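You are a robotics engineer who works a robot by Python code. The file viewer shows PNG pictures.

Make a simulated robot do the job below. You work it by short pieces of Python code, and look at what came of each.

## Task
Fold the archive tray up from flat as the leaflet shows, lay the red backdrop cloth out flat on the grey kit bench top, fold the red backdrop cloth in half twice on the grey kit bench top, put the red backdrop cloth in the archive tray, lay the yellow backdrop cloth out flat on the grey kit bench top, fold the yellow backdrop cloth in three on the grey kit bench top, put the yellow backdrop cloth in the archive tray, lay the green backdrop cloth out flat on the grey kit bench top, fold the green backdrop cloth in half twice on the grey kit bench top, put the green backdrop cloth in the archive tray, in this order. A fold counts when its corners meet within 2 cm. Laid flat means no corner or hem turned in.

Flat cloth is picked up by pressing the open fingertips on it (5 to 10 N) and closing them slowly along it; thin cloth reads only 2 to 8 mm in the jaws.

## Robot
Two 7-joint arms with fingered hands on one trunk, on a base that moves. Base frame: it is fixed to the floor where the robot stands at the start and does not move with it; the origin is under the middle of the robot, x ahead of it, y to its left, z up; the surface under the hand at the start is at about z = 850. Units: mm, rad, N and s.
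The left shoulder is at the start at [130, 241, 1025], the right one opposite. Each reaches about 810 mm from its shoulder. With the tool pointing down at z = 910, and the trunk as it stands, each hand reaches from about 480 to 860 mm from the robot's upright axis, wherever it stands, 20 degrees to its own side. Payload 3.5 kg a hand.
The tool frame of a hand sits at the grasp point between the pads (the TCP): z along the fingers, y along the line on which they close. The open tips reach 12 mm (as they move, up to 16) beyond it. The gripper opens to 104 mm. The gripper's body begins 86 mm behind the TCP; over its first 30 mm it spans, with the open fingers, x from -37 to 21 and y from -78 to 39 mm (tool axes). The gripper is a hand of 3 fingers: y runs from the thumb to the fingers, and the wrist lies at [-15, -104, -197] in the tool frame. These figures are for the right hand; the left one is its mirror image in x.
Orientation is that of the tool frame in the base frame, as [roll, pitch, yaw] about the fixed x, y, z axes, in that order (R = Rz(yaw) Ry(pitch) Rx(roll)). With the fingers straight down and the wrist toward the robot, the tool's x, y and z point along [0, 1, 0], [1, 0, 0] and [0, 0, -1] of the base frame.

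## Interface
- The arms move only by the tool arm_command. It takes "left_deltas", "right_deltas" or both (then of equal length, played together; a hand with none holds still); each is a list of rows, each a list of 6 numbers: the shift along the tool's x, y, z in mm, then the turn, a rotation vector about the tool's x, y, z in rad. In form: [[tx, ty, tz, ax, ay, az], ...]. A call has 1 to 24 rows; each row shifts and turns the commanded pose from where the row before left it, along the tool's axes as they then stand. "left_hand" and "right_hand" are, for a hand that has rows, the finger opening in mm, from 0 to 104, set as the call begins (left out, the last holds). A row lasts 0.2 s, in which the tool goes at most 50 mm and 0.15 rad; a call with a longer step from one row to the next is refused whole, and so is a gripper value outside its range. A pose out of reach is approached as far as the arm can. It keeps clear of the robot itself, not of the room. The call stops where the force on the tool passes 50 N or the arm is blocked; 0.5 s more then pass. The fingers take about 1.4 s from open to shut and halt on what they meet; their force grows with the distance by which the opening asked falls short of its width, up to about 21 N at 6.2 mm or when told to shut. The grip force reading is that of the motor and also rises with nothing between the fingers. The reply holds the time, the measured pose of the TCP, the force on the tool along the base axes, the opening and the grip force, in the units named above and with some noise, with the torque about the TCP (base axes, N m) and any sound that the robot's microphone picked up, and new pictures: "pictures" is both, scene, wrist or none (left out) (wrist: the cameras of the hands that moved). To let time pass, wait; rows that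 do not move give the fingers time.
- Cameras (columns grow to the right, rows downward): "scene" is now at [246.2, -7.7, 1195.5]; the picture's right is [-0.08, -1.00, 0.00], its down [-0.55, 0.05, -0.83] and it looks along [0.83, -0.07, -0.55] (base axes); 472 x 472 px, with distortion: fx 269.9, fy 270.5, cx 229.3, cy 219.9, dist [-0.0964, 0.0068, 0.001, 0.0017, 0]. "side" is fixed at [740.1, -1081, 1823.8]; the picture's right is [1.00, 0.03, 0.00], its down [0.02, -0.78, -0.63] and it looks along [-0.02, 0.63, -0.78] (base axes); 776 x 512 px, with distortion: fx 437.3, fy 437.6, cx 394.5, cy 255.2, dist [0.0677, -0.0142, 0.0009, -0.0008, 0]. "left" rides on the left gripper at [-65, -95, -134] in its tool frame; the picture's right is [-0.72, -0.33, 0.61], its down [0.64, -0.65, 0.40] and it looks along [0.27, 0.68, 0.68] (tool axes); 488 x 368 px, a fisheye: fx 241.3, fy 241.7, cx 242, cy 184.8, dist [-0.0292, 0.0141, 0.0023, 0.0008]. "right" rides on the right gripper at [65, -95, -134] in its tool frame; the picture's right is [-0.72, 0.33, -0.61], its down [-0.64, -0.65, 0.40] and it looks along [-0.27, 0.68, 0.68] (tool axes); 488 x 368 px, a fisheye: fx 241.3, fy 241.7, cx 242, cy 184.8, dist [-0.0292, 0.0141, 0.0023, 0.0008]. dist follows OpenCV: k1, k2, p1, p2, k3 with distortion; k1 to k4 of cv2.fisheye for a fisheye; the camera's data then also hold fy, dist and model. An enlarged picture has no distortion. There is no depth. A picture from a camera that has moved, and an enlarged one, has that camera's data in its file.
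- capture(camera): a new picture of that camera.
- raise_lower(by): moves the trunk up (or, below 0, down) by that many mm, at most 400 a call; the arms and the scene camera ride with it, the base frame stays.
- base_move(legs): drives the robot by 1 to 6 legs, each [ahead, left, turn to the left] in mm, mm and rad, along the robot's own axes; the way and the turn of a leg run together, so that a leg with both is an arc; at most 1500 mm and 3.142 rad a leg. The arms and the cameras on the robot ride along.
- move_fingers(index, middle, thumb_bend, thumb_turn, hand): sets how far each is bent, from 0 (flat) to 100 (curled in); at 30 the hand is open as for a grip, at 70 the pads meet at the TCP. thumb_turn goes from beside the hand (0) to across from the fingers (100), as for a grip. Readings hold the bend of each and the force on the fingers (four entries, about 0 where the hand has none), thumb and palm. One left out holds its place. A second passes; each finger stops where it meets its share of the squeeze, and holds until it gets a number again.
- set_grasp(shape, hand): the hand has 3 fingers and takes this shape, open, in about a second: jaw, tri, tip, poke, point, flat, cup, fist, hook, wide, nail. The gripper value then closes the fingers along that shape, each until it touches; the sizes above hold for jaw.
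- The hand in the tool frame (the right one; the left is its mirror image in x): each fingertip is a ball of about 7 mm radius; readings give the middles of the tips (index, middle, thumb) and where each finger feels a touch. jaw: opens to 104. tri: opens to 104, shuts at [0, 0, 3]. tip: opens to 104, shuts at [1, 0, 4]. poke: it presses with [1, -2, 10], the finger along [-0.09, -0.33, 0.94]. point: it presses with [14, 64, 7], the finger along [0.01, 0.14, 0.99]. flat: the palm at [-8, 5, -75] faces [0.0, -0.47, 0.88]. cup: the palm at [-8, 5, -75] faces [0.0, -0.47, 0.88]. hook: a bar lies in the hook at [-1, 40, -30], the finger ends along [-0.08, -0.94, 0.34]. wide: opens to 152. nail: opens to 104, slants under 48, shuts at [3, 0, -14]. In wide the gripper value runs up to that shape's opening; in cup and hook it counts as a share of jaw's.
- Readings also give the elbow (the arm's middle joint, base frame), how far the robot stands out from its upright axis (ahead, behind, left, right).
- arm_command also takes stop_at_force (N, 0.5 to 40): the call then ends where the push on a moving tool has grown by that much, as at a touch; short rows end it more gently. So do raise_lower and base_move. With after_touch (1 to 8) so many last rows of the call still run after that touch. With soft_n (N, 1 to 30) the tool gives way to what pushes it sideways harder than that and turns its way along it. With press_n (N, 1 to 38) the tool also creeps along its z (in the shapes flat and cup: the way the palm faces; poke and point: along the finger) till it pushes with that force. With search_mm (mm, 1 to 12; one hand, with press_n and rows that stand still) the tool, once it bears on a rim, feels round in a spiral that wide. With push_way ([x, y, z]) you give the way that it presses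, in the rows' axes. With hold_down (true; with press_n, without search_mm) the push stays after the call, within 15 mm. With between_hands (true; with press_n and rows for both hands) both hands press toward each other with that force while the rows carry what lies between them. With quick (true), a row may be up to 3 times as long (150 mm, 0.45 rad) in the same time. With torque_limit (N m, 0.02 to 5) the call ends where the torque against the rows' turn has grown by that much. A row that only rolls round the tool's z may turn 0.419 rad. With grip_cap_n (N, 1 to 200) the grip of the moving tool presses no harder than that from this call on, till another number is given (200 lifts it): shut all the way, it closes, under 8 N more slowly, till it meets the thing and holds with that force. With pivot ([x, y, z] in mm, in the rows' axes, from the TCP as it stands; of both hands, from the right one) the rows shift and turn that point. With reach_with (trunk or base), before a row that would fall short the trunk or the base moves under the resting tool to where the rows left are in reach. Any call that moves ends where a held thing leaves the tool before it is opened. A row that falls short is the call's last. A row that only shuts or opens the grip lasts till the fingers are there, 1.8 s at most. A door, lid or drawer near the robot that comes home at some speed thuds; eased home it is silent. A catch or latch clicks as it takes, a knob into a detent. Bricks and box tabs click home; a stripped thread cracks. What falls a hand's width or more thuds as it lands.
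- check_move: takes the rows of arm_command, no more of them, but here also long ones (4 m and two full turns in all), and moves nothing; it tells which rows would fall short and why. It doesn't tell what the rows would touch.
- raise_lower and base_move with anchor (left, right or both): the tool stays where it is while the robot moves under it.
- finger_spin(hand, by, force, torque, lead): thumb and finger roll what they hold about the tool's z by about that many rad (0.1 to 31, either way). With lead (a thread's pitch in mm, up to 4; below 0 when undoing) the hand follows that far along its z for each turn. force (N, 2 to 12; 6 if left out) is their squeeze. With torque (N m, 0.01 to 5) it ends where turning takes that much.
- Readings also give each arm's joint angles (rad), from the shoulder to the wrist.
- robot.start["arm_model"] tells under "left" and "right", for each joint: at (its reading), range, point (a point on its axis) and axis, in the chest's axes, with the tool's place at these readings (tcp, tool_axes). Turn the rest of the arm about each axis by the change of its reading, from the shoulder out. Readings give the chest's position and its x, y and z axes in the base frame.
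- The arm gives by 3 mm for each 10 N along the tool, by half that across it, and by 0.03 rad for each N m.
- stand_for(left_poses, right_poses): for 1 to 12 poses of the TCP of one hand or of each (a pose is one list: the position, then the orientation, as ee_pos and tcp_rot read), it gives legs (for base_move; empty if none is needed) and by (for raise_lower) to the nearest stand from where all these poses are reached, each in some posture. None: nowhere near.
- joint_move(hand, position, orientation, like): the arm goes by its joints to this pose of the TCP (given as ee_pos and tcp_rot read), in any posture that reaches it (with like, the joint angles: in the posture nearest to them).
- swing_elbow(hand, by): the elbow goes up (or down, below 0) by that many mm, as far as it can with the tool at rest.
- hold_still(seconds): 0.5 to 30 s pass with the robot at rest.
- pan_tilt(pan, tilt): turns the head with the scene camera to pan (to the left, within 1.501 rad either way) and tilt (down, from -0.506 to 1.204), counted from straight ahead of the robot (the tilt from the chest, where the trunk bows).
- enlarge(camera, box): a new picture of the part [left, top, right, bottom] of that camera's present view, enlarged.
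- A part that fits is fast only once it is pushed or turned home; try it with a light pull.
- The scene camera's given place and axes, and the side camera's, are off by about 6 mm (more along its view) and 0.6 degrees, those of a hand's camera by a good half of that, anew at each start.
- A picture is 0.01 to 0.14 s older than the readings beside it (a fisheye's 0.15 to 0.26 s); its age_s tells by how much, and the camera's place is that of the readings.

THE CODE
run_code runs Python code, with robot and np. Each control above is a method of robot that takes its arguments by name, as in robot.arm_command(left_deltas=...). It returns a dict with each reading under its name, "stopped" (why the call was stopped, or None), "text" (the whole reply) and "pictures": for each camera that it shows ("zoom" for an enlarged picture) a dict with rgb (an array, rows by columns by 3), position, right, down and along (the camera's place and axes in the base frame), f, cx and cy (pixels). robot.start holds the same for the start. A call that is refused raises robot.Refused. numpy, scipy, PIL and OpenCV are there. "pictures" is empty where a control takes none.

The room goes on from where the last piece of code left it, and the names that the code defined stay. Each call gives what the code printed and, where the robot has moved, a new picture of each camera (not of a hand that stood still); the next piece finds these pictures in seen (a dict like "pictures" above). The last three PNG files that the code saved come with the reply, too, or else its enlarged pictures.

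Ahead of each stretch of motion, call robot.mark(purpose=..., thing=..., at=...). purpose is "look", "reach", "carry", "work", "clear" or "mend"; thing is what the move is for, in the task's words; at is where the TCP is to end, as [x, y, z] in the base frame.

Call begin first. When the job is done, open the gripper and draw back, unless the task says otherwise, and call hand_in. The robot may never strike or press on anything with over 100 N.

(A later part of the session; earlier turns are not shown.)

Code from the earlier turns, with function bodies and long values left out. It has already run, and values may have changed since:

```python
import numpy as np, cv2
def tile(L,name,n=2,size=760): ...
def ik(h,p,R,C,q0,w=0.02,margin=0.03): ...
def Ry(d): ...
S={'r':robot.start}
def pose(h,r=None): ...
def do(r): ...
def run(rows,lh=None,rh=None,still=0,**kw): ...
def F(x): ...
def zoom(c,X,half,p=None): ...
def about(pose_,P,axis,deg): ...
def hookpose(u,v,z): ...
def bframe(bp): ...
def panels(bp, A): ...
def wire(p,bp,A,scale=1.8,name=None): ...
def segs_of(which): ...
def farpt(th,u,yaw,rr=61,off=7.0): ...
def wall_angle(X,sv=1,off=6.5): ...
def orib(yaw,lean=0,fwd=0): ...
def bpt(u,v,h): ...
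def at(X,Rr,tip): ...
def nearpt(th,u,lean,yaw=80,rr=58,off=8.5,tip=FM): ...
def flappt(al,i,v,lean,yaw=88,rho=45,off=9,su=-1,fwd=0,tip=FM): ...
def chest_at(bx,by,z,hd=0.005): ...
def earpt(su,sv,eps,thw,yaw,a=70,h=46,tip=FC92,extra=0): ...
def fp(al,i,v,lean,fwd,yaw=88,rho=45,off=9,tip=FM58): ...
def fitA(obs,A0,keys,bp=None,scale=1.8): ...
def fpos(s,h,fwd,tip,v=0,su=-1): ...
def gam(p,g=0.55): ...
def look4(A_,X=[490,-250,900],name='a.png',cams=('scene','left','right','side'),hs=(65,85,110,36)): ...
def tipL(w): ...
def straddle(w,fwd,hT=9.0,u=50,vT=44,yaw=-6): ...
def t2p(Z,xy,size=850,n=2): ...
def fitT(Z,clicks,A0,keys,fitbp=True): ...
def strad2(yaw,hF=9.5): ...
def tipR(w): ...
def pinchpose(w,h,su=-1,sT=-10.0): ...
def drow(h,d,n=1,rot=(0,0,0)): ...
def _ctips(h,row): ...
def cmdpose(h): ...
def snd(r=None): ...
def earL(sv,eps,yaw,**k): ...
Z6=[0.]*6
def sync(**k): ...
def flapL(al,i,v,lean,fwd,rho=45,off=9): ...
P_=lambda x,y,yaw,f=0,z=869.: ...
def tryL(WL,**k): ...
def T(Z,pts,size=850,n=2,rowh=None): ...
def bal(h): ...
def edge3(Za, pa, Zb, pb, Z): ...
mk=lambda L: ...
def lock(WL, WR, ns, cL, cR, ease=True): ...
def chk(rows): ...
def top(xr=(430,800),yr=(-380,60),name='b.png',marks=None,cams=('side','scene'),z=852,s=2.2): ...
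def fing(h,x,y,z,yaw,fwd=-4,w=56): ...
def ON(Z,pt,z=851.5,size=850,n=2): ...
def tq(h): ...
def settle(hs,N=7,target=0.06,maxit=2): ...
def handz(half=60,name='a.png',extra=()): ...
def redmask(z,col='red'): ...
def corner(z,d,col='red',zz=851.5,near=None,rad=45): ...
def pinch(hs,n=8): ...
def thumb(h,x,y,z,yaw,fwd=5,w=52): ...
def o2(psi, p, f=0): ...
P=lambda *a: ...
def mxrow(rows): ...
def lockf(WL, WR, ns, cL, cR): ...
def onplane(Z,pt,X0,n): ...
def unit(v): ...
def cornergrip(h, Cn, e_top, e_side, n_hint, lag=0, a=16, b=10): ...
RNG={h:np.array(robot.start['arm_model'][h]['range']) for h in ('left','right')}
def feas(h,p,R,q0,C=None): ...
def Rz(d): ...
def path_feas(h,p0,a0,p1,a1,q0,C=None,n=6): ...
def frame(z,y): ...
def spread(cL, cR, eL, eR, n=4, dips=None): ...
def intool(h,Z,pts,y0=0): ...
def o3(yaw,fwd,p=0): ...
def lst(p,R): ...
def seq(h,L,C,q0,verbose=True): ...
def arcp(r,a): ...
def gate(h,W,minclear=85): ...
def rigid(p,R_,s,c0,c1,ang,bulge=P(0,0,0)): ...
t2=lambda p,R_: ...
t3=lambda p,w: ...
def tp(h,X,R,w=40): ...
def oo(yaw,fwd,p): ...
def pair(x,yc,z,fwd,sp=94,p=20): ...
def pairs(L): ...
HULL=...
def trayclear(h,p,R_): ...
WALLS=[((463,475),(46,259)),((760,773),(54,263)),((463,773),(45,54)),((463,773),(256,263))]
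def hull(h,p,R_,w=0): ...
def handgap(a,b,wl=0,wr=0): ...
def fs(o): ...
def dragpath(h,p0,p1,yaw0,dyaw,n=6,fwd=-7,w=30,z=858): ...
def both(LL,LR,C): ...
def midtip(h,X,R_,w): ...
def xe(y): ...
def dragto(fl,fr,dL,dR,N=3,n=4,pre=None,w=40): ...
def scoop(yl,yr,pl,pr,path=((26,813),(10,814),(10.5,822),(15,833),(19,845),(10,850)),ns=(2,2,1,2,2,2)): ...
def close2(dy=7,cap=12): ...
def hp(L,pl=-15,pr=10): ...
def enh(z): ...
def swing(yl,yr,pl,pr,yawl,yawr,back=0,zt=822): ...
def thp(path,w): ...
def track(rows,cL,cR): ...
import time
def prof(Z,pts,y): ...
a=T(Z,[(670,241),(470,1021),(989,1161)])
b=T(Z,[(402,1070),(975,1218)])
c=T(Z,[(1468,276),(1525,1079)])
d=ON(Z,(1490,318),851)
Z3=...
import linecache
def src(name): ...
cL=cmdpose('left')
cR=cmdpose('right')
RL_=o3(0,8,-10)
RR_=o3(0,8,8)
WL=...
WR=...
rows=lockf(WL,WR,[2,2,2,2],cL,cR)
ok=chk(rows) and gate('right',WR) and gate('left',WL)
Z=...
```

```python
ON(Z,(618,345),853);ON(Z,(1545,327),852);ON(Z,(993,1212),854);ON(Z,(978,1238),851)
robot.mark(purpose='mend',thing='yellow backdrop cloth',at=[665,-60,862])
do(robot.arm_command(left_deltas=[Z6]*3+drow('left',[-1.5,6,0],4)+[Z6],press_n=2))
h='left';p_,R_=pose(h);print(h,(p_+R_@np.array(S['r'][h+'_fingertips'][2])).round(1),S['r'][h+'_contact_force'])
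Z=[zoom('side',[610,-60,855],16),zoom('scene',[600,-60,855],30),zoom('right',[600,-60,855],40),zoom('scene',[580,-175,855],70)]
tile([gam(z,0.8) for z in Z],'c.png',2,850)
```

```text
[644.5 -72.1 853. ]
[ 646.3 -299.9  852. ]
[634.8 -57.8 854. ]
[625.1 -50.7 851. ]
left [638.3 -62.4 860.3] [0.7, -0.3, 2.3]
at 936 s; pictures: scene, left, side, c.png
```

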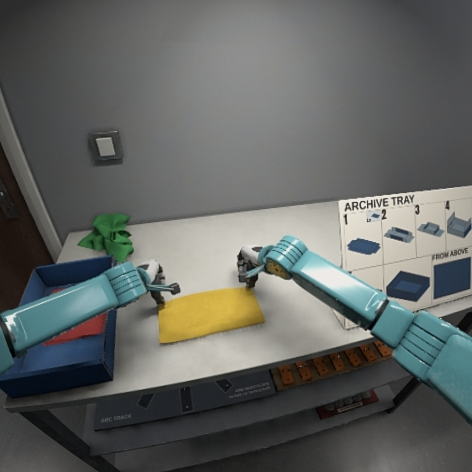

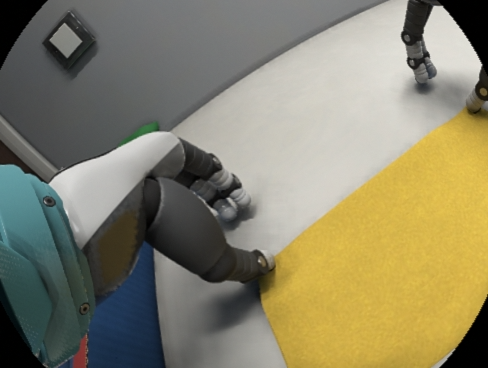

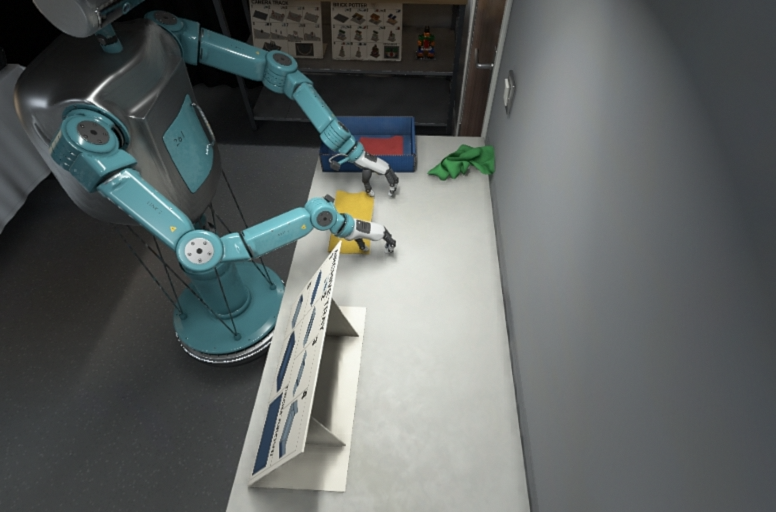

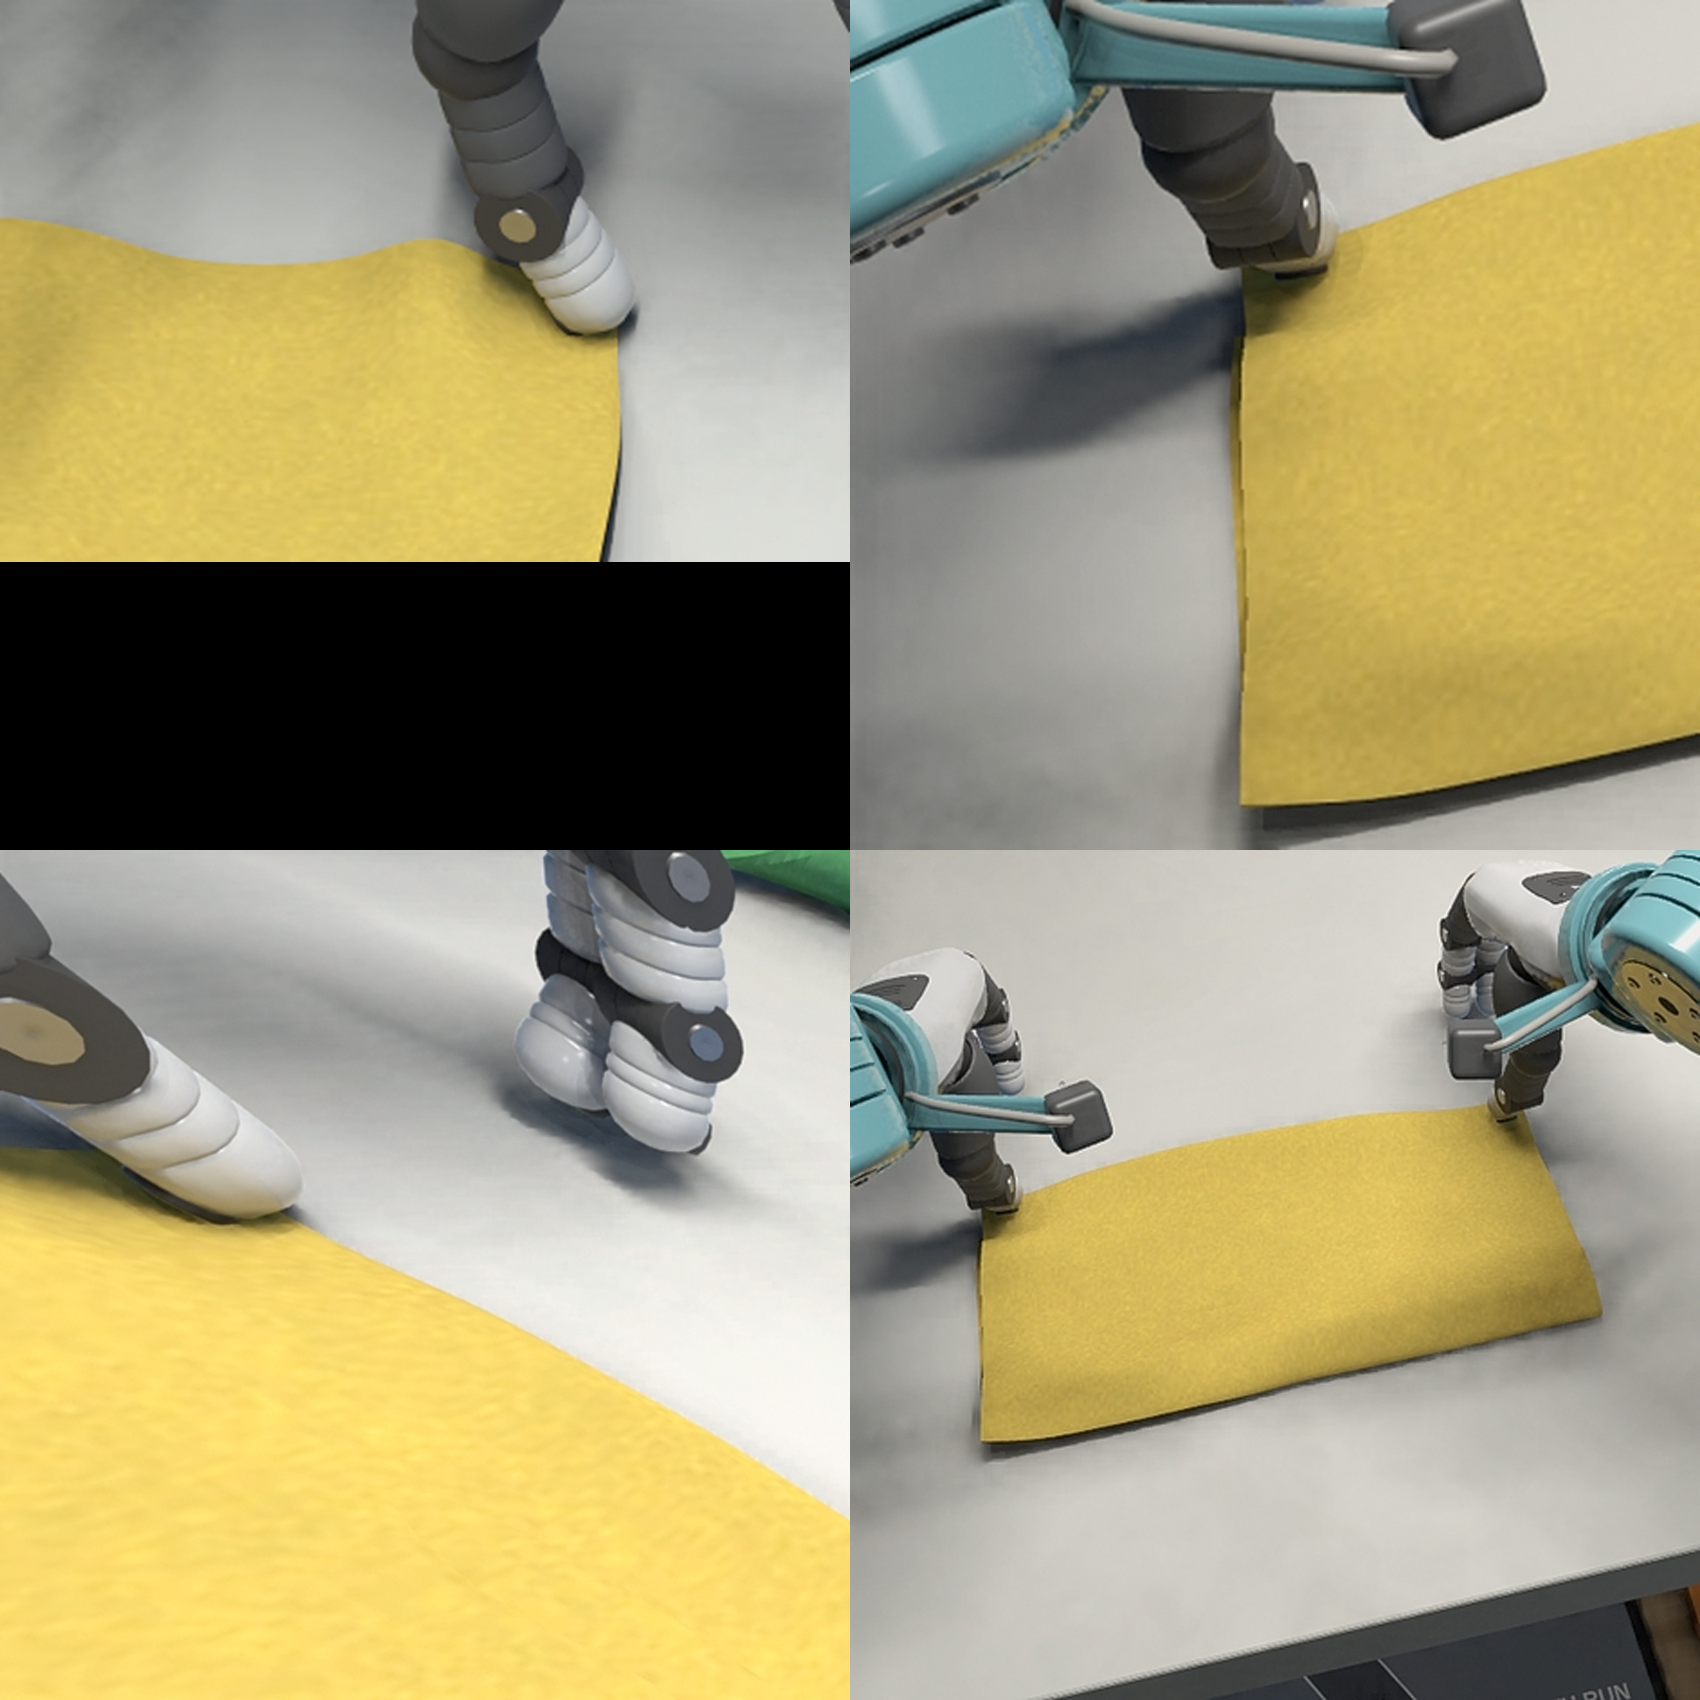

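```python
src('ik');src('chest');src('ori');src('oo');src('seg_clear');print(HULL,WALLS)
def chest2(bx,by,z,hd):
    x=np.interp(z,[1031,1154,1215,1299],[111.5,62.4,44.6,23.8]);t=np.interp(z,[1031,1154,1215,1299],[18,9.8,6.9,3.7])
    return np.array([bx+x*np.cos(hd),by+x*np.sin(hd),z]),Rz(np.degrees(hd))@Ry(t)
def pairy(c,yaw,fwd,sp=160,pl=-12,pr=12):
    u=Rz(yaw)@P(0,1,0);c=np.array(c,float)
    return (c+u*sp/2,o3(yaw,fwd,pl)),(c-u*sp/2,o3(yaw,fwd,pr))
LAY=[((617,225,1050),8),((617,228,975),8),((617,208,948),10),((617,185,924),13),((617,158,902),16),((617,138,888),18)]
WW=[pairy(c,90,f) for c,f in LAY]
print([trayclear('left',*w[0]) for w in WW],[trayclear('right',*w[1]) for w in WW],handgap(*WW[0]))
qL=S['r']['left_joint angles'];qR=S['r']['right_joint angles'];res=[]
for hd in (0,15,30,45,60):
  for bx in (60,110,160):
    for by in (-300,-200,-100,0,100):
        C=chest2(bx,by,1242,np.radians(hd))
        pre=[pairy(P(bx,by,1050)+Rz(hd)@P(520,-40,0),hd+a*(90-hd),8) for a in (0,0.5)]
        oL=seq('left',[w[0] for w in pre+WW],C,qL)[2:];oR=seq('right',[w[1] for w in pre+WW],C,qR)[2:]
        e=max(o[0] for o in oL+oR);er=max(o[1] for o in oL+oR)
        if e<2 and er<0.02: res.append((min(o[2] for o in oL+oR),hd,bx,by,min(oL,key=lambda o:o[2])[2:4],min(oR,key=lambda o:o[2])[2:4],min(o[4] for o in oR)))
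for r_ in sorted(res,reverse=True)[:25]: print([float(v) if np.isscalar(v) else tuple(float(u) for u in v) for v in r_])
```

```text
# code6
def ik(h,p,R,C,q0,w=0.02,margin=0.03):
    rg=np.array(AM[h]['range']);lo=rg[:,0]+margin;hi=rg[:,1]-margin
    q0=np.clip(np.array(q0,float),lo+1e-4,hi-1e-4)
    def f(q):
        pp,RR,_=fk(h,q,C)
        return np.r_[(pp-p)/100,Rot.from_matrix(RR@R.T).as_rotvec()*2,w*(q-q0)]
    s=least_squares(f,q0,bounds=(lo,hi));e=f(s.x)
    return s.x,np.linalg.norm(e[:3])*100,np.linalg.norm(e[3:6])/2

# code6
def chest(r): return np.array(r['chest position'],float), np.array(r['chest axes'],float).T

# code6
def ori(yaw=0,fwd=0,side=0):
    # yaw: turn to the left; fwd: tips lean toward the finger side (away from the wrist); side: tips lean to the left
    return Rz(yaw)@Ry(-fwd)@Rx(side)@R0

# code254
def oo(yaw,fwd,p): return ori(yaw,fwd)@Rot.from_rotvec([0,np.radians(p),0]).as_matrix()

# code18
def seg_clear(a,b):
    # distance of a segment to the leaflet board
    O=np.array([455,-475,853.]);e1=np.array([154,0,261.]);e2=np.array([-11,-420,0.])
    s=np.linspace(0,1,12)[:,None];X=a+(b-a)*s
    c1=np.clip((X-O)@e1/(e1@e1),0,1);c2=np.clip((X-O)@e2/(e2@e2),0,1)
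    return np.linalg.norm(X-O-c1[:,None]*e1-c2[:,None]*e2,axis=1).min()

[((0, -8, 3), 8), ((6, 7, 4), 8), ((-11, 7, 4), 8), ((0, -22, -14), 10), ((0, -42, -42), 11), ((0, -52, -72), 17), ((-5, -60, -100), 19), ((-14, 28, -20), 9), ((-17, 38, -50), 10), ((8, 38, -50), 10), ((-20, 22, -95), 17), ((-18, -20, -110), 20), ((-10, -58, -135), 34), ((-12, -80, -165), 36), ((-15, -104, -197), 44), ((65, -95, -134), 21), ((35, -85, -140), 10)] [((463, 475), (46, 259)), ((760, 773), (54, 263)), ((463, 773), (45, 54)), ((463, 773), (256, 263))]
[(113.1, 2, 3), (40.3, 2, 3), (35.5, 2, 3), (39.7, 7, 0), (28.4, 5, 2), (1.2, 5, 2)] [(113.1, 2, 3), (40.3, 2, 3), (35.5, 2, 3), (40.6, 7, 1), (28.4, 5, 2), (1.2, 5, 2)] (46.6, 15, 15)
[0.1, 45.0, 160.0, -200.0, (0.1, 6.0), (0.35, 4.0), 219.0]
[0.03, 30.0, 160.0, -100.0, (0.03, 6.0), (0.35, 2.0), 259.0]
at 936 s; pictures: none, as the robot has not moved
```

```python
print(RNG['left'].round(2).tolist())
LAY=[((617,232,1045),8),((617,232,972),8),((617,190,925),9),((617,145,888),10)]
res=[];t0=time.time()
for hd in (35,50,65):
  for bx in (120,165):
    for by in (-320,-240,-160,-80):
      for z in (1180,1242,1310):
        C=chest2(bx,by,z,np.radians(hd))
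        for pl_ in (-22,-12,-2):
            WW=[pairy(c,90,f,160,pl_,14) for c,f in LAY]
            pre=[pairy(P(bx,by,1050)+Rz(hd)@P(520,-40,0),hd+a*(90-hd),8,160,pl_,14) for a in (0,0.5)]
            oL=seq('left',[w[0] for w in pre+WW],C,qL)[2:]
            if max(o[0] for o in oL)>2 or max(o[1] for o in oL)>0.02: continue
            oR=seq('right',[w[1] for w in pre+WW],C,qR)[2:]
            if max(o[0] for o in oR)>2 or max(o[1] for o in oR)>0.02: continue
            res.append((min(o[2] for o in oL+oR),hd,bx,by,z,pl_,min(oL,key=lambda o:o[2])[2:4],min(oR,key=lambda o:o[2])[2:4],min(o[4] for o in oR)))
print(time.time()-t0)
for r_ in sorted(res,reverse=True)[:30]: print([float(v) if np.isscalar(v) else tuple(float(u) for u in v) for v in r_])
```

```text
[[-1.15, 2.97], [-0.4, 2.57], [-2.57, 2.57], [0.03, 2.51], [-2.86, 2.86], [-2.01, 2.01], [-3.0, 3.0]]
373.4558243751526
[0.22, 50.0, 165.0, -160.0, 1310.0, -22.0, (0.22, 2.0), (0.65, 4.0), 263.0]
[0.21, 50.0, 165.0, -240.0, 1180.0, -22.0, (0.21, 6.0), (0.54, 2.0), 205.0]
[0.19, 65.0, 165.0, -320.0, 1180.0, -22.0, (0.19, 2.0), (0.53, 4.0), 187.0]
[0.17, 50.0, 165.0, -240.0, 1180.0, -12.0, (0.17, 6.0), (0.54, 2.0), 205.0]
[0.14, 50.0, 120.0, -160.0, 1180.0, -22.0, (0.14, 2.0), (0.57, 6.0), 253.0]
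[0.13, 50.0, 165.0, -160.0, 1242.0, -22.0, (0.13, 6.0), (0.7, 6.0), 238.0]
[0.12, 50.0, 165.0, -240.0, 1180.0, -2.0, (0.12, 6.0), (0.54, 2.0), 205.0]
[0.12, 50.0, 120.0, -160.0, 1242.0, -22.0, (0.12, 2.0), (0.61, 4.0), 268.0]
[0.11, 65.0, 165.0, -240.0, 1180.0, -22.0, (0.11, 2.0), (0.59, 6.0), 219.0]
[0.11, 50.0, 165.0, -160.0, 1310.0, -12.0, (0.11, 2.0), (0.65, 4.0), 263.0]
[0.09, 50.0, 165.0, -160.0, 1242.0, -12.0, (0.09, 6.0), (0.7, 6.0), 238.0]
[0.08, 65.0, 165.0, -240.0, 1242.0, -22.0, (0.08, 2.0), (0.73, 6.0), 221.0]
[0.06, 65.0, 165.0, -320.0, 1180.0, -12.0, (0.06, 2.0), (0.53, 4.0), 187.0]
[0.05, 50.0, 165.0, -80.0, 1310.0, -22.0, (0.05, 2.0), (0.79, 6.0), 263.0]
[0.05, 50.0, 165.0, -160.0, 1180.0, -22.0, (0.05, 6.0), (0.57, 6.0), 234.0]
[0.04, 50.0, 165.0, -160.0, 1242.0, -2.0, (0.04, 2.0), (0.7, 6.0), 238.0]
[0.04, 50.0, 120.0, -160.0, 1180.0, -12.0, (0.04, 2.0), (0.57, 6.0), 253.0]
[0.03, 50.0, 165.0, -80.0, 1242.0, -22.0, (0.03, 6.0), (0.64, 6.0), 250.0]
[0.03, 50.0, 165.0, -80.0, 1180.0, -22.0, (0.03, 6.0), (0.5, 6.0), 257.0]
[0.03, 50.0, 165.0, -160.0, 1180.0, -2.0, (0.03, 6.0), (0.57, 6.0), 234.0]
[0.03, 50.0, 165.0, -160.0, 1180.0, -12.0, (0.03, 6.0), (0.57, 6.0), 234.0]
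[0.03, 50.0, 120.0, -160.0, 1242.0, -12.0, (0.03, 2.0), (0.61, 4.0), 268.0]
[0.03, 35.0, 165.0, -80.0, 1310.0, -2.0, (0.03, 6.0), (0.47, 2.0), 301.0]
[0.03, 35.0, 165.0, -80.0, 1310.0, -12.0, (0.03, 6.0), (0.47, 2.0), 301.0]
[0.03, 35.0, 165.0, -80.0, 1310.0, -22.0, (0.03, 6.0), (0.47, 2.0), 301.0]
[0.03, 35.0, 165.0, -80.0, 1242.0, -2.0, (0.03, 6.0), (0.58, 2.0), 268.0]
[0.03, 35.0, 165.0, -80.0, 1242.0, -12.0, (0.03, 6.0), (0.58, 2.0), 268.0]
[0.03, 35.0, 165.0, -80.0, 1242.0, -22.0, (0.03, 6.0), (0.58, 2.0), 268.0]
[0.03, 35.0, 165.0, -80.0, 1180.0, -2.0, (0.03, 6.0), (0.54, 6.0), 259.0]
[0.03, 35.0, 165.0, -80.0, 1180.0, -12.0, (0.03, 6.0), (0.54, 6.0), 259.0]
at 936 s; pictures: none, as the robot has not moved
```

```python
def pairy(c,yaw,fwd,sp=160,pl=-15,pr=12,dl=0,dr=0):
    u=Rz(yaw)@P(0,1,0);c=np.array(c,float)
    return (c+u*sp/2,o3(yaw+dl,fwd,pl)),(c-u*sp/2,o3(yaw+dr,fwd,pr))
t0=time.time()
LAY=[((617,228,1040),4),((617,145,888),6)]
for hd,bx,by,z in [(30,150,-150,1242),(30,150,-80,1242),(40,150,-150,1242),(40,150,-220,1242),(50,150,-220,1242),(30,150,-150,1300),(40,150,-150,1300),(40,100,-150,1242),(20,150,-80,1242),(30,100,-80,1242)]:
    C=chest2(bx,by,z,np.radians(hd));out=[]
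    for dl in (0,-15):
        for i,h in enumerate(('left','right')):
            if h=='right' and dl: continue
            q=S['r'][h+'_joint angles'];o=[]
            for c,f in LAY:
                w=pairy(c,90,f,160,-18,12,dl)[i];q,ep,er=ik(h,*w,C,q,w=0.004,margin=0.3);o.append((round(ep),round(er,2)))
            out.append((h[0],dl,[tuple(float(v) for v in x) for x in o],q.round(1).tolist() if dl==0 else ''))
    print(hd,bx,by,z,out)
print(time.time()-t0)
```

```text
30 150 -150 1242 [('l', 0, [(0.0, 0.0), (13.0, 0.1)], [1.5, 0.2, -1.9, 1.7, 0.8, -1.7, 2.7]), ('r', 0, [(17.0, 0.09), (1.0, 0.0)], [1.4, 0.0, -1.5, 0.3, 2.2, -0.9, -1.0]), ('l', -15, [(0.0, 0.0), (0.0, 0.0)], '')]
30 150 -80 1242 [('l', 0, [(8.0, 0.07), (22.0, 0.17)], [1.5, -0.0, -1.9, 1.5, 0.9, -1.7, 2.7]), ('r', 0, [(0.0, 0.0), (0.0, 0.0)], [1.0, 0.2, -0.5, 0.9, 1.2, -1.3, -0.8]), ('l', -15, [(0.0, 0.0), (7.0, 0.06)], '')]
40 150 -150 1242 [('l', 0, [(0.0, 0.0), (1.0, 0.01)], [1.5, -0.1, -2.0, 1.5, 0.7, -1.7, 2.7]), ('r', 0, [(0.0, 0.0), (0.0, 0.0)], [0.9, 0.2, -0.5, 0.9, 1.1, -1.2, -0.7]), ('l', -15, [(0.0, 0.0), (0.0, 0.0)], '')]
40 150 -220 1242 [('l', 0, [(0.0, 0.0), (0.0, 0.0)], [1.4, 0.1, -1.8, 1.5, 0.5, -1.7, 2.5]), ('r', 0, [(21.0, 0.11), (3.0, 0.01)], [1.3, 0.1, -1.2, 0.3, 1.9, -0.9, -0.9]), ('l', -15, [(0.0, 0.0), (0.0, 0.0)], '')]
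50 150 -220 1242 [('l', 0, [(0.0, 0.0), (0.0, 0.0)], [1.2, -0.1, -1.6, 1.3, 0.4, -1.6, 2.3]), ('r', 0, [(1.0, 0.0), (0.0, 0.0)], [0.9, 0.3, -0.4, 0.9, 1.1, -1.1, -0.6]), ('l', -15, [(0.0, 0.0), (0.0, 0.0)], '')]
30 150 -150 1300 [('l', 0, [(0.0, 0.0), (3.0, 0.02)], [1.2, 0.1, -1.9, 1.5, 0.5, -1.7, 2.7]), ('r', 0, [(27.0, 0.13), (18.0, 0.09)], [1.3, 0.0, -1.8, 0.3, 2.6, -0.7, -1.1]), ('l', -15, [(0.0, 0.0), (0.0, 0.0)], '')]
40 150 -150 1300 [('l', 0, [(0.0, 0.0), (0.0, 0.0)], [1.2, -0.1, -1.9, 1.3, 0.5, -1.6, 2.6]), ('r', 0, [(5.0, 0.03), (0.0, 0.0)], [1.0, 0.1, -0.5, 0.5, 1.3, -1.0, -1.0]), ('l', -15, [(0.0, 0.0), (0.0, 0.0)], '')]
40 100 -150 1242 [('l', 0, [(0.0, 0.0), (6.0, 0.04)], [1.2, -0.1, -1.7, 1.3, 0.4, -1.7, 2.4]), ('r', 0, [(13.0, 0.07), (0.0, 0.0)], [1.2, 0.2, -0.8, 0.4, 1.6, -1.1, -1.0]), ('l', -15, [(0.0, 0.0), (0.0, 0.0)], '')]
20 150 -80 1242 [('l', 0, [(16.0, 0.15), (32.0, 0.27)], [1.5, 0.2, -1.9, 1.7, 0.9, -1.7, 2.7]), ('r', 0, [(18.0, 0.09), (2.0, 0.01)], [1.4, -0.1, -1.6, 0.3, 2.3, -1.0, -1.1]), ('l', -15, [(2.0, 0.02), (16.0, 0.14)], '')]
30 100 -80 1242 [('l', 0, [(0.0, 0.0), (9.0, 0.08)], [1.4, -0.1, -1.9, 1.4, 0.8, -1.7, 2.7]), ('r', 0, [(12.0, 0.07), (2.0, 0.01)], [1.3, 0.1, -0.8, 0.3, 1.6, -1.1, -1.1]), ('l', -15, [(0.0, 0.0), (0.0, 0.0)], '')]
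11.85072946548462
at 936 s; pictures: none, as the robot has not moved
```

```python
cL=cmdpose('left');cR=cmdpose('right')
yl,yr,pl,pr=-94,-256,-17,12
WL=[(cL[0]+P(0,0,16),cL[1]),fing('left',625,yl+4,897,-17,-4,60)]
WR=[(cR[0]+P(0,0,16),cR[1]),fing('right',625,yr-4,897,10,-4,60)]
rows=lockf(WL,WR,[2,4],cL,cR)
print(handgap(WL[-1],WR[-1],60,60),handgap(fing('left',480,yl,863,-20,-5,60),fing('right',480,yr,863,12,-5,60),60,60),handgap(tp('left',[420,yl,820],o3(0,59,pl)),tp('right',[415,yr,820],o3(0,59,pr))))
ok=chk(rows) and gate('right',WR);print(ok)
```

```text
(53.7, 15, 15) (56.1, 15, 15) (62.2, 15, 15)
7 rows [(np.float64(27.3), np.float64(0.135)), (np.float64(26.9), np.float64(0.103))] every row is in reach
left fingertips at the last pose, as now bent (base frame): [[615.0, -95.0, 897.0], [620.0, -79.0, 897.0], [561.0, -74.0, 902.0]]
right fingertips at the last pose, as now bent (base frame): [[615.0, -253.0, 897.0], [618.0, -270.0, 897.0], [559.0, -269.0, 902.0]]
right [(0.0, 0.0, 0.88, 2.0, 142.0), (0.0, 0.0, 0.7, 6.0, 187.0)]
True
at 936 s; pictures: scene, side
```

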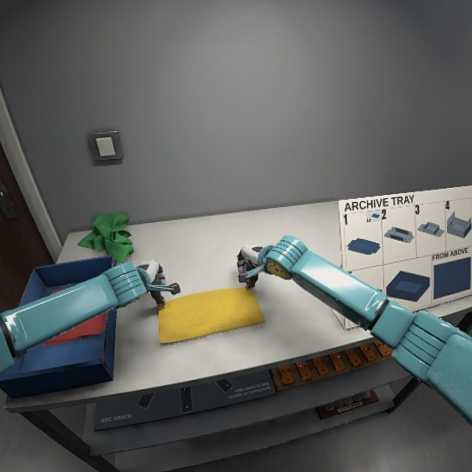

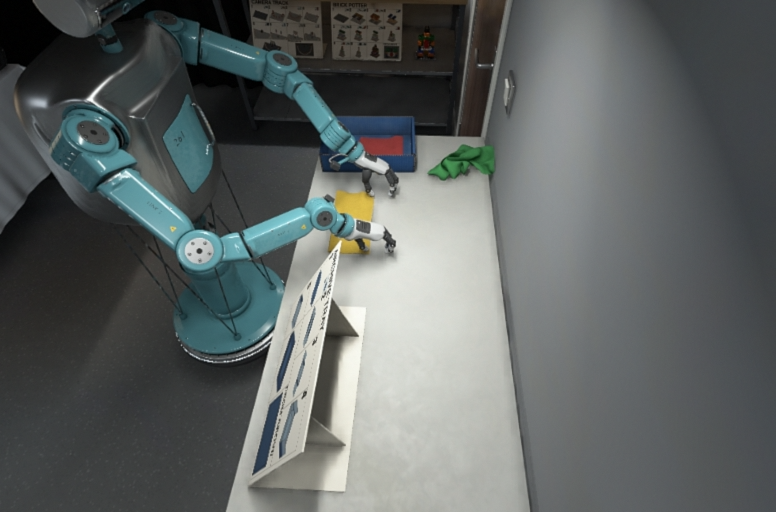

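```python
robot.mark(purpose='clear',thing='yellow backdrop cloth',at=[float(v) for v in WL[-1][0]])
run(rows,60,60,still=2)
Z=[zoom('side',[590,-60,855],22),zoom('side',[580,-290,855],22),zoom('right',[600,-80,855],55),zoom('scene',[580,-175,855],70)]
tile([gam(z,0.8) for z in Z],'c.png',2,850)
```

```text
at 938 s; pictures: scene, right, left, side, c.png
```

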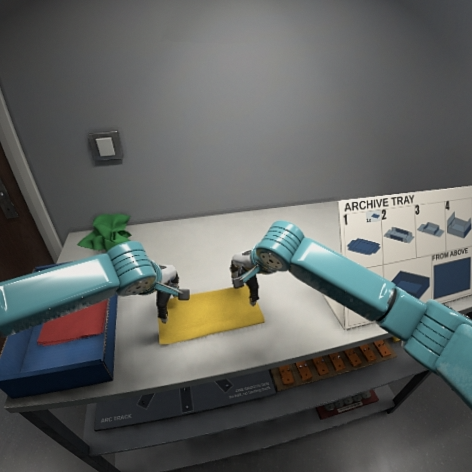

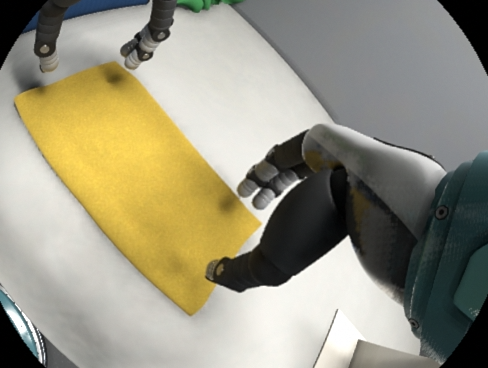

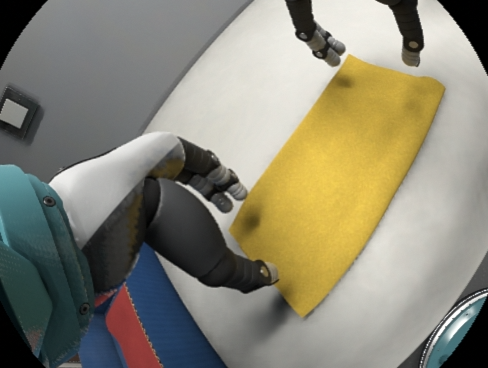

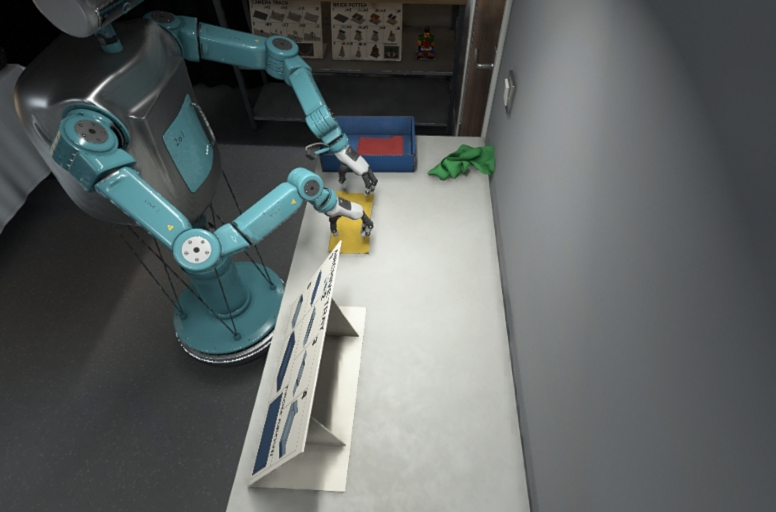

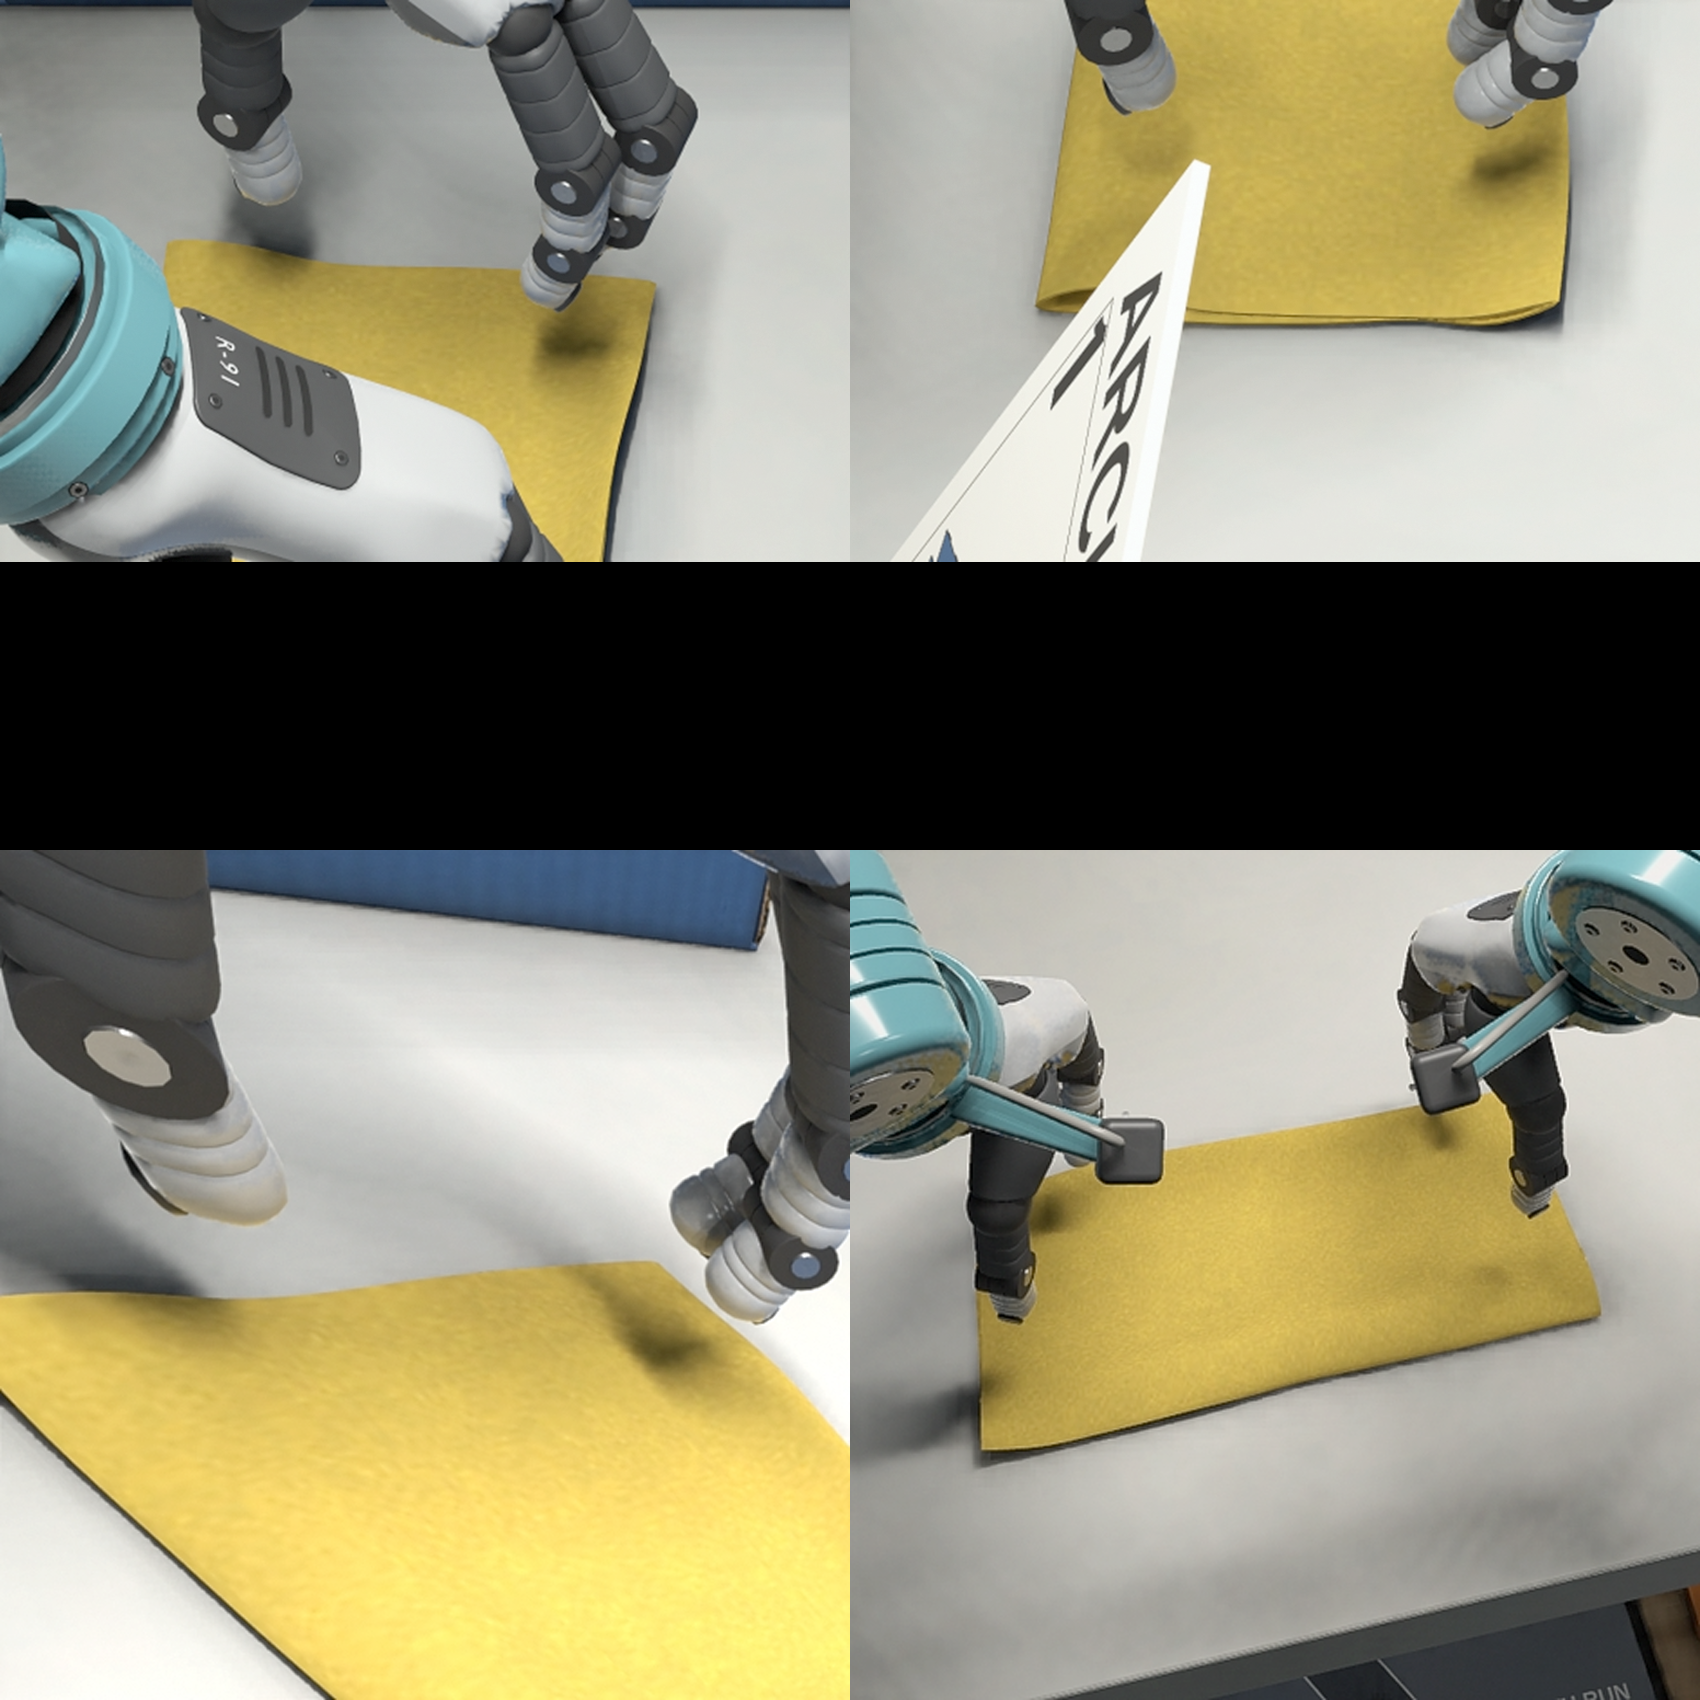

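```python
a=T(Z,[(656,283),(661,1262)]);print('left',(a-P(628,-51.5,851)).round(1),np.linalg.norm(a-P(628,-51.5,851)))
Z3=[zoom('side',[635,-296,857],8),zoom('right',[642,-298,857],30),zoom('left',[642,-53,857],30),zoom('side',[635,-53,857],8)]
tile([gam(z,0.7) for z in Z3],'a.png',2,850)
```

```text
[647.1 -54.5 853.3] [1.3 1.3] [[646.8, -54.0], [650.0, -50.8]]
left [19.1 -3.   2.3] 19.51569889441398
at 938 s; pictures: a.png
```

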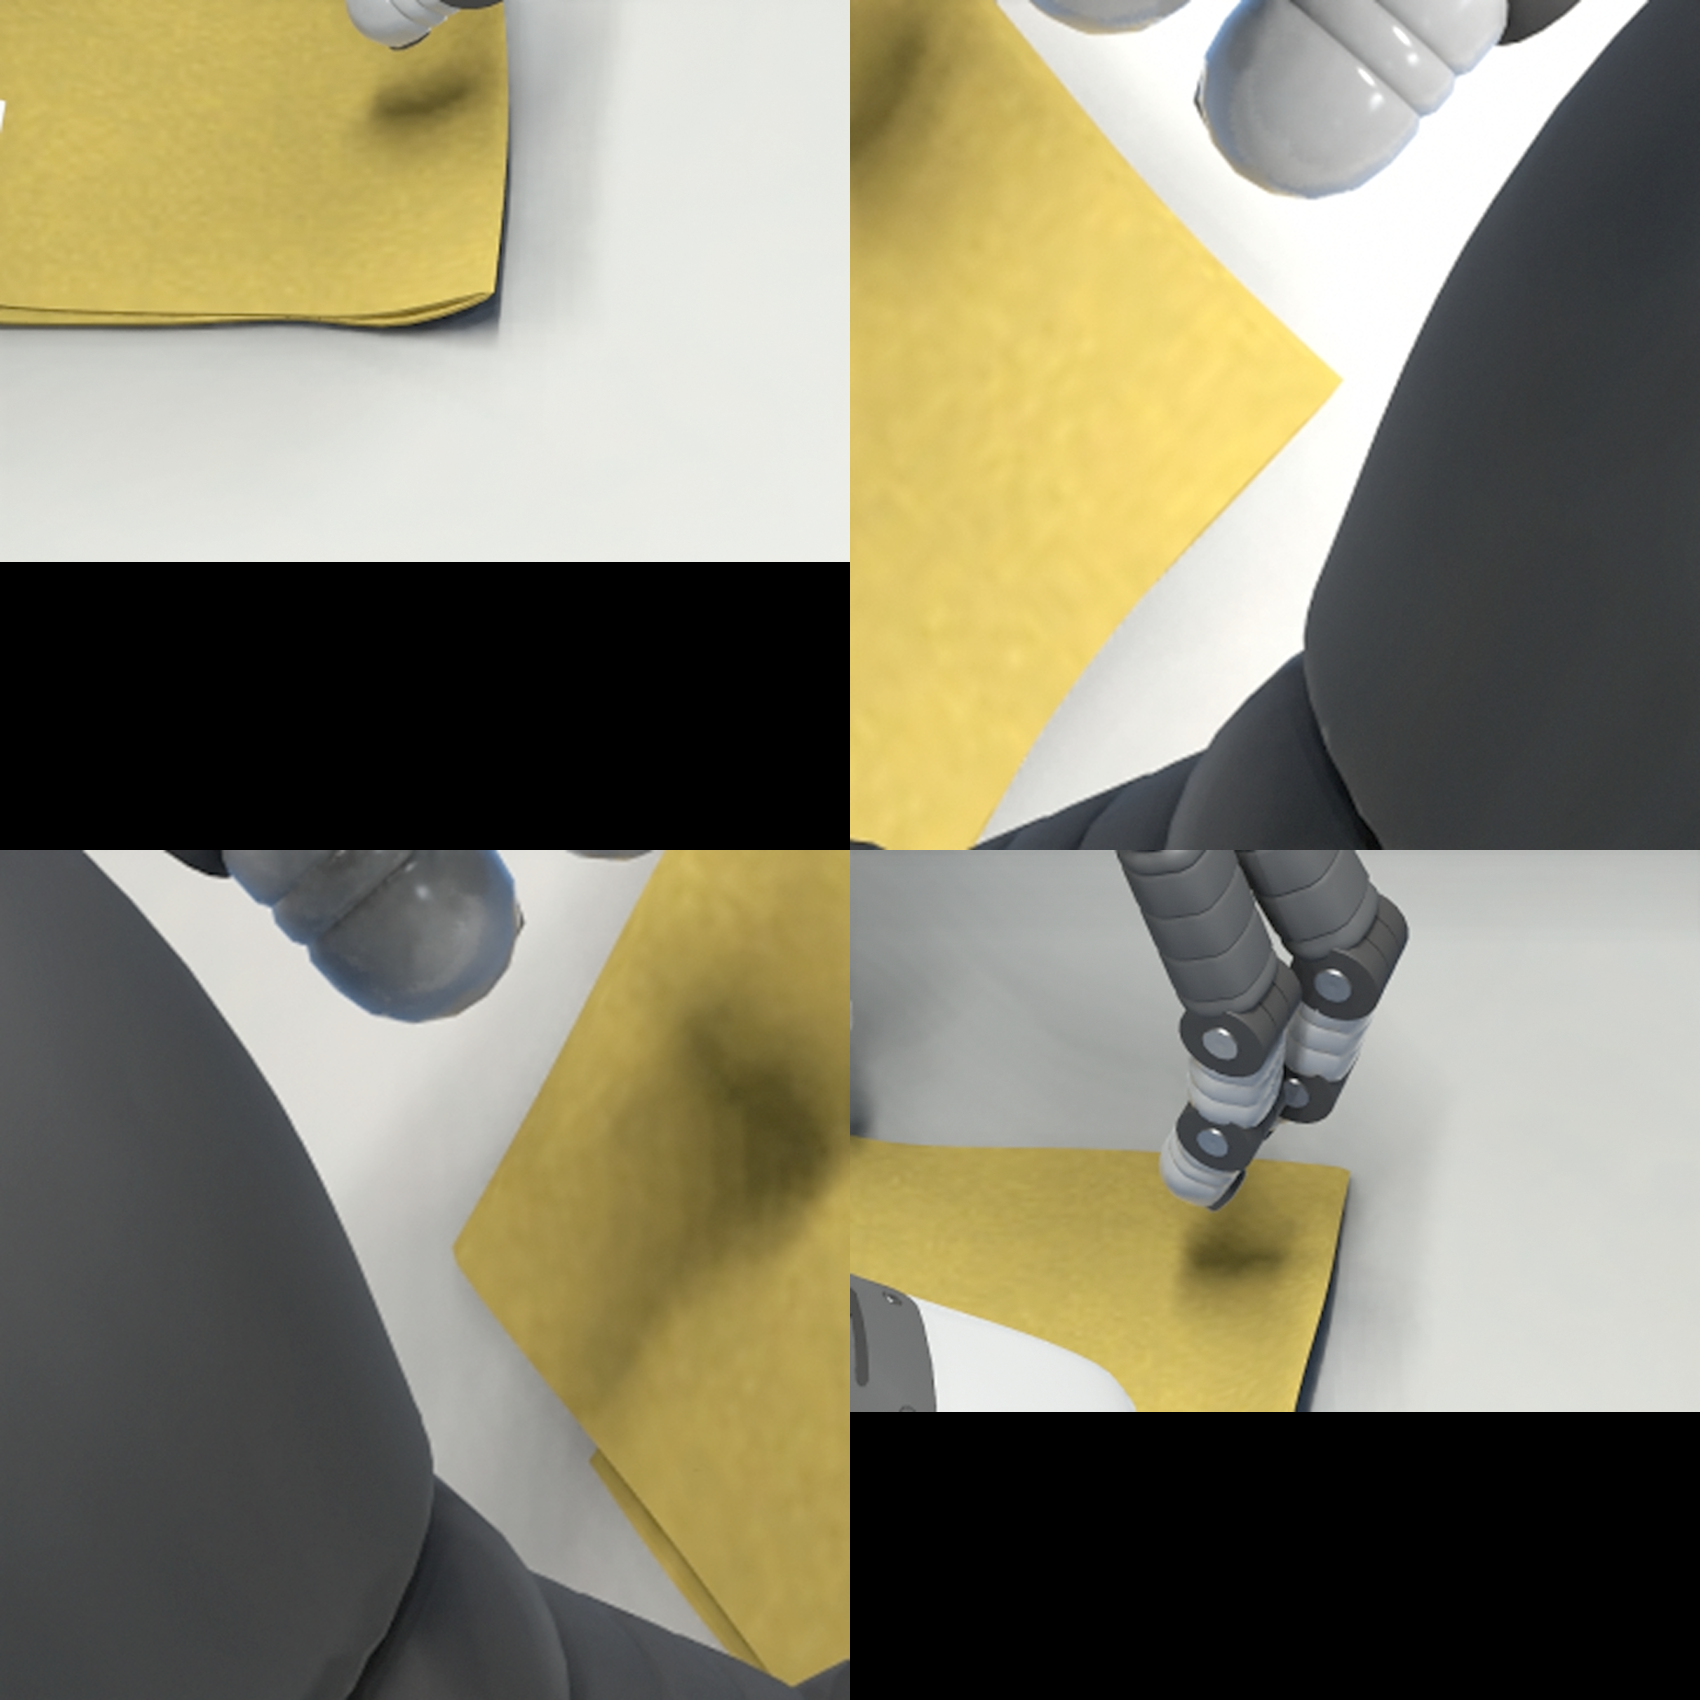

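```python
a=T(Z3,[(453,1249),(1350,1172)]);b=ON(Z3,(590,1461),850.7)
for z_ in (852.5,854,856,858): 
    a2=ON(Z3,(453,1249),z_);print(z_,(a2-b).round(1),np.linalg.norm(a2-b).round(1))
c=T(Z3,[(494,291),(1343,379)]);print((c-P(632.3,-296.3,851)).round(1),np.linalg.norm(c-P(632.3,-296.3,851)))
T(Z,[(1036,306),(1601,1314)]);T(Z,[(168,241),(982,1449)])
```

```text
[646.8 -52.5 849.8] [0.5 0.5] [[646.4, -52.4], [646.7, -54.4]]
[623.5 -49.3 850.7]
[645.1 -52.9 852.5]
852.5 [21.6 -3.6  1.8] 22.0
[643.9 -53.4 854. ]
854 [20.4 -4.1  3.3] 21.1
[642.3 -54.1 856. ]
856 [18.7 -4.8  5.3] 20.1
[640.7 -54.8 858. ]
858 [17.1 -5.5  7.3] 19.4
[ 644.8 -298.8  862.2] [0.7 0.7] [[643.2, -290.4], [654.8, -303.6]]
[12.5 -2.5 11.2] 16.9399893307474
[ 525.9 -296.1  852.3] [0. 0.] [[525.6, -295.0], [526.8, -296.5]]
[523.8 -50.5 858.8] [0.3 0.3] [[522.2, -41.9], [528.4, -49.6]]
at 938 s; pictures: none, as the robot has not moved
```

```python
robot.mark(purpose='work',thing='yellow backdrop cloth',at=[520,-70,866])
dragto(fing('left',579,-80,866,-20,-5,60),fing('right',579,-264,866,12,-5,60),[-24,0,0],[-24,0,0],N=2,n=3,w=60)
def ylook(x0,name='c.png'):
    Z=[zoom('side',[x0+60,-60,855],22),zoom('side',[x0+60,-290,855],22),zoom('left',[x0+110,-53,857],40),zoom('scene',[x0+60,-175,855],80)]
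    tile([gam(z,0.8) for z in Z],name,2,850);return Z
Z=ylook(500)
```

```text
right [(0.0, 0.0, 0.72, 6.0, 190.0)]
3 rows [(np.float64(18.9), np.float64(0.018)), (np.float64(18.2), np.float64(0.013))] every row is in reach
left fingertips at the last pose, as now bent (base frame): [[576.0, -88.0, 865.0], [581.0, -72.0, 865.0], [507.0, -56.0, 873.0]]
right fingertips at the last pose, as now bent (base frame): [[577.0, -255.0, 866.0], [581.0, -272.0, 866.0], [506.0, -277.0, 873.0]]
[array([-0.3, -0.3, -0.2]), array([-0.6,  0.1,  0.7])] [array([542.3, -69.5, 868.3]), array([ 541.9, -269.4,  870.1])]
t 941.6 stopped: None base [24.2, -99.0, 0.003]
  left [518.9 -69.1 866.3] z [-0.1  0.  -1. ] y [ 0.9 -0.3 -0.1] F [1.4, 0.5, 2.4] w 60.6 g 0.0 ff [0.0, 0.0, 0.1, 0.0, 0.0, 0.0]
  right [ 518.3 -269.3  867.3] z [-0.1 -0.  -1. ] y [ 1.   0.2 -0.1] F [0.2, -1.0, 1.3] w 59.0 g 0.1 ff [0.0, 0.0, 0.1, 0.1, 0.0, 0.0]
   left joints allow a turn about the tool's z of : [1.745, -1.92]
   right joints allow a turn about the tool's z of : [2.618, -2.269]
   stops so far : 1, the hardest at 67 N
at 942 s; pictures: scene, right, left, side, c.png
```

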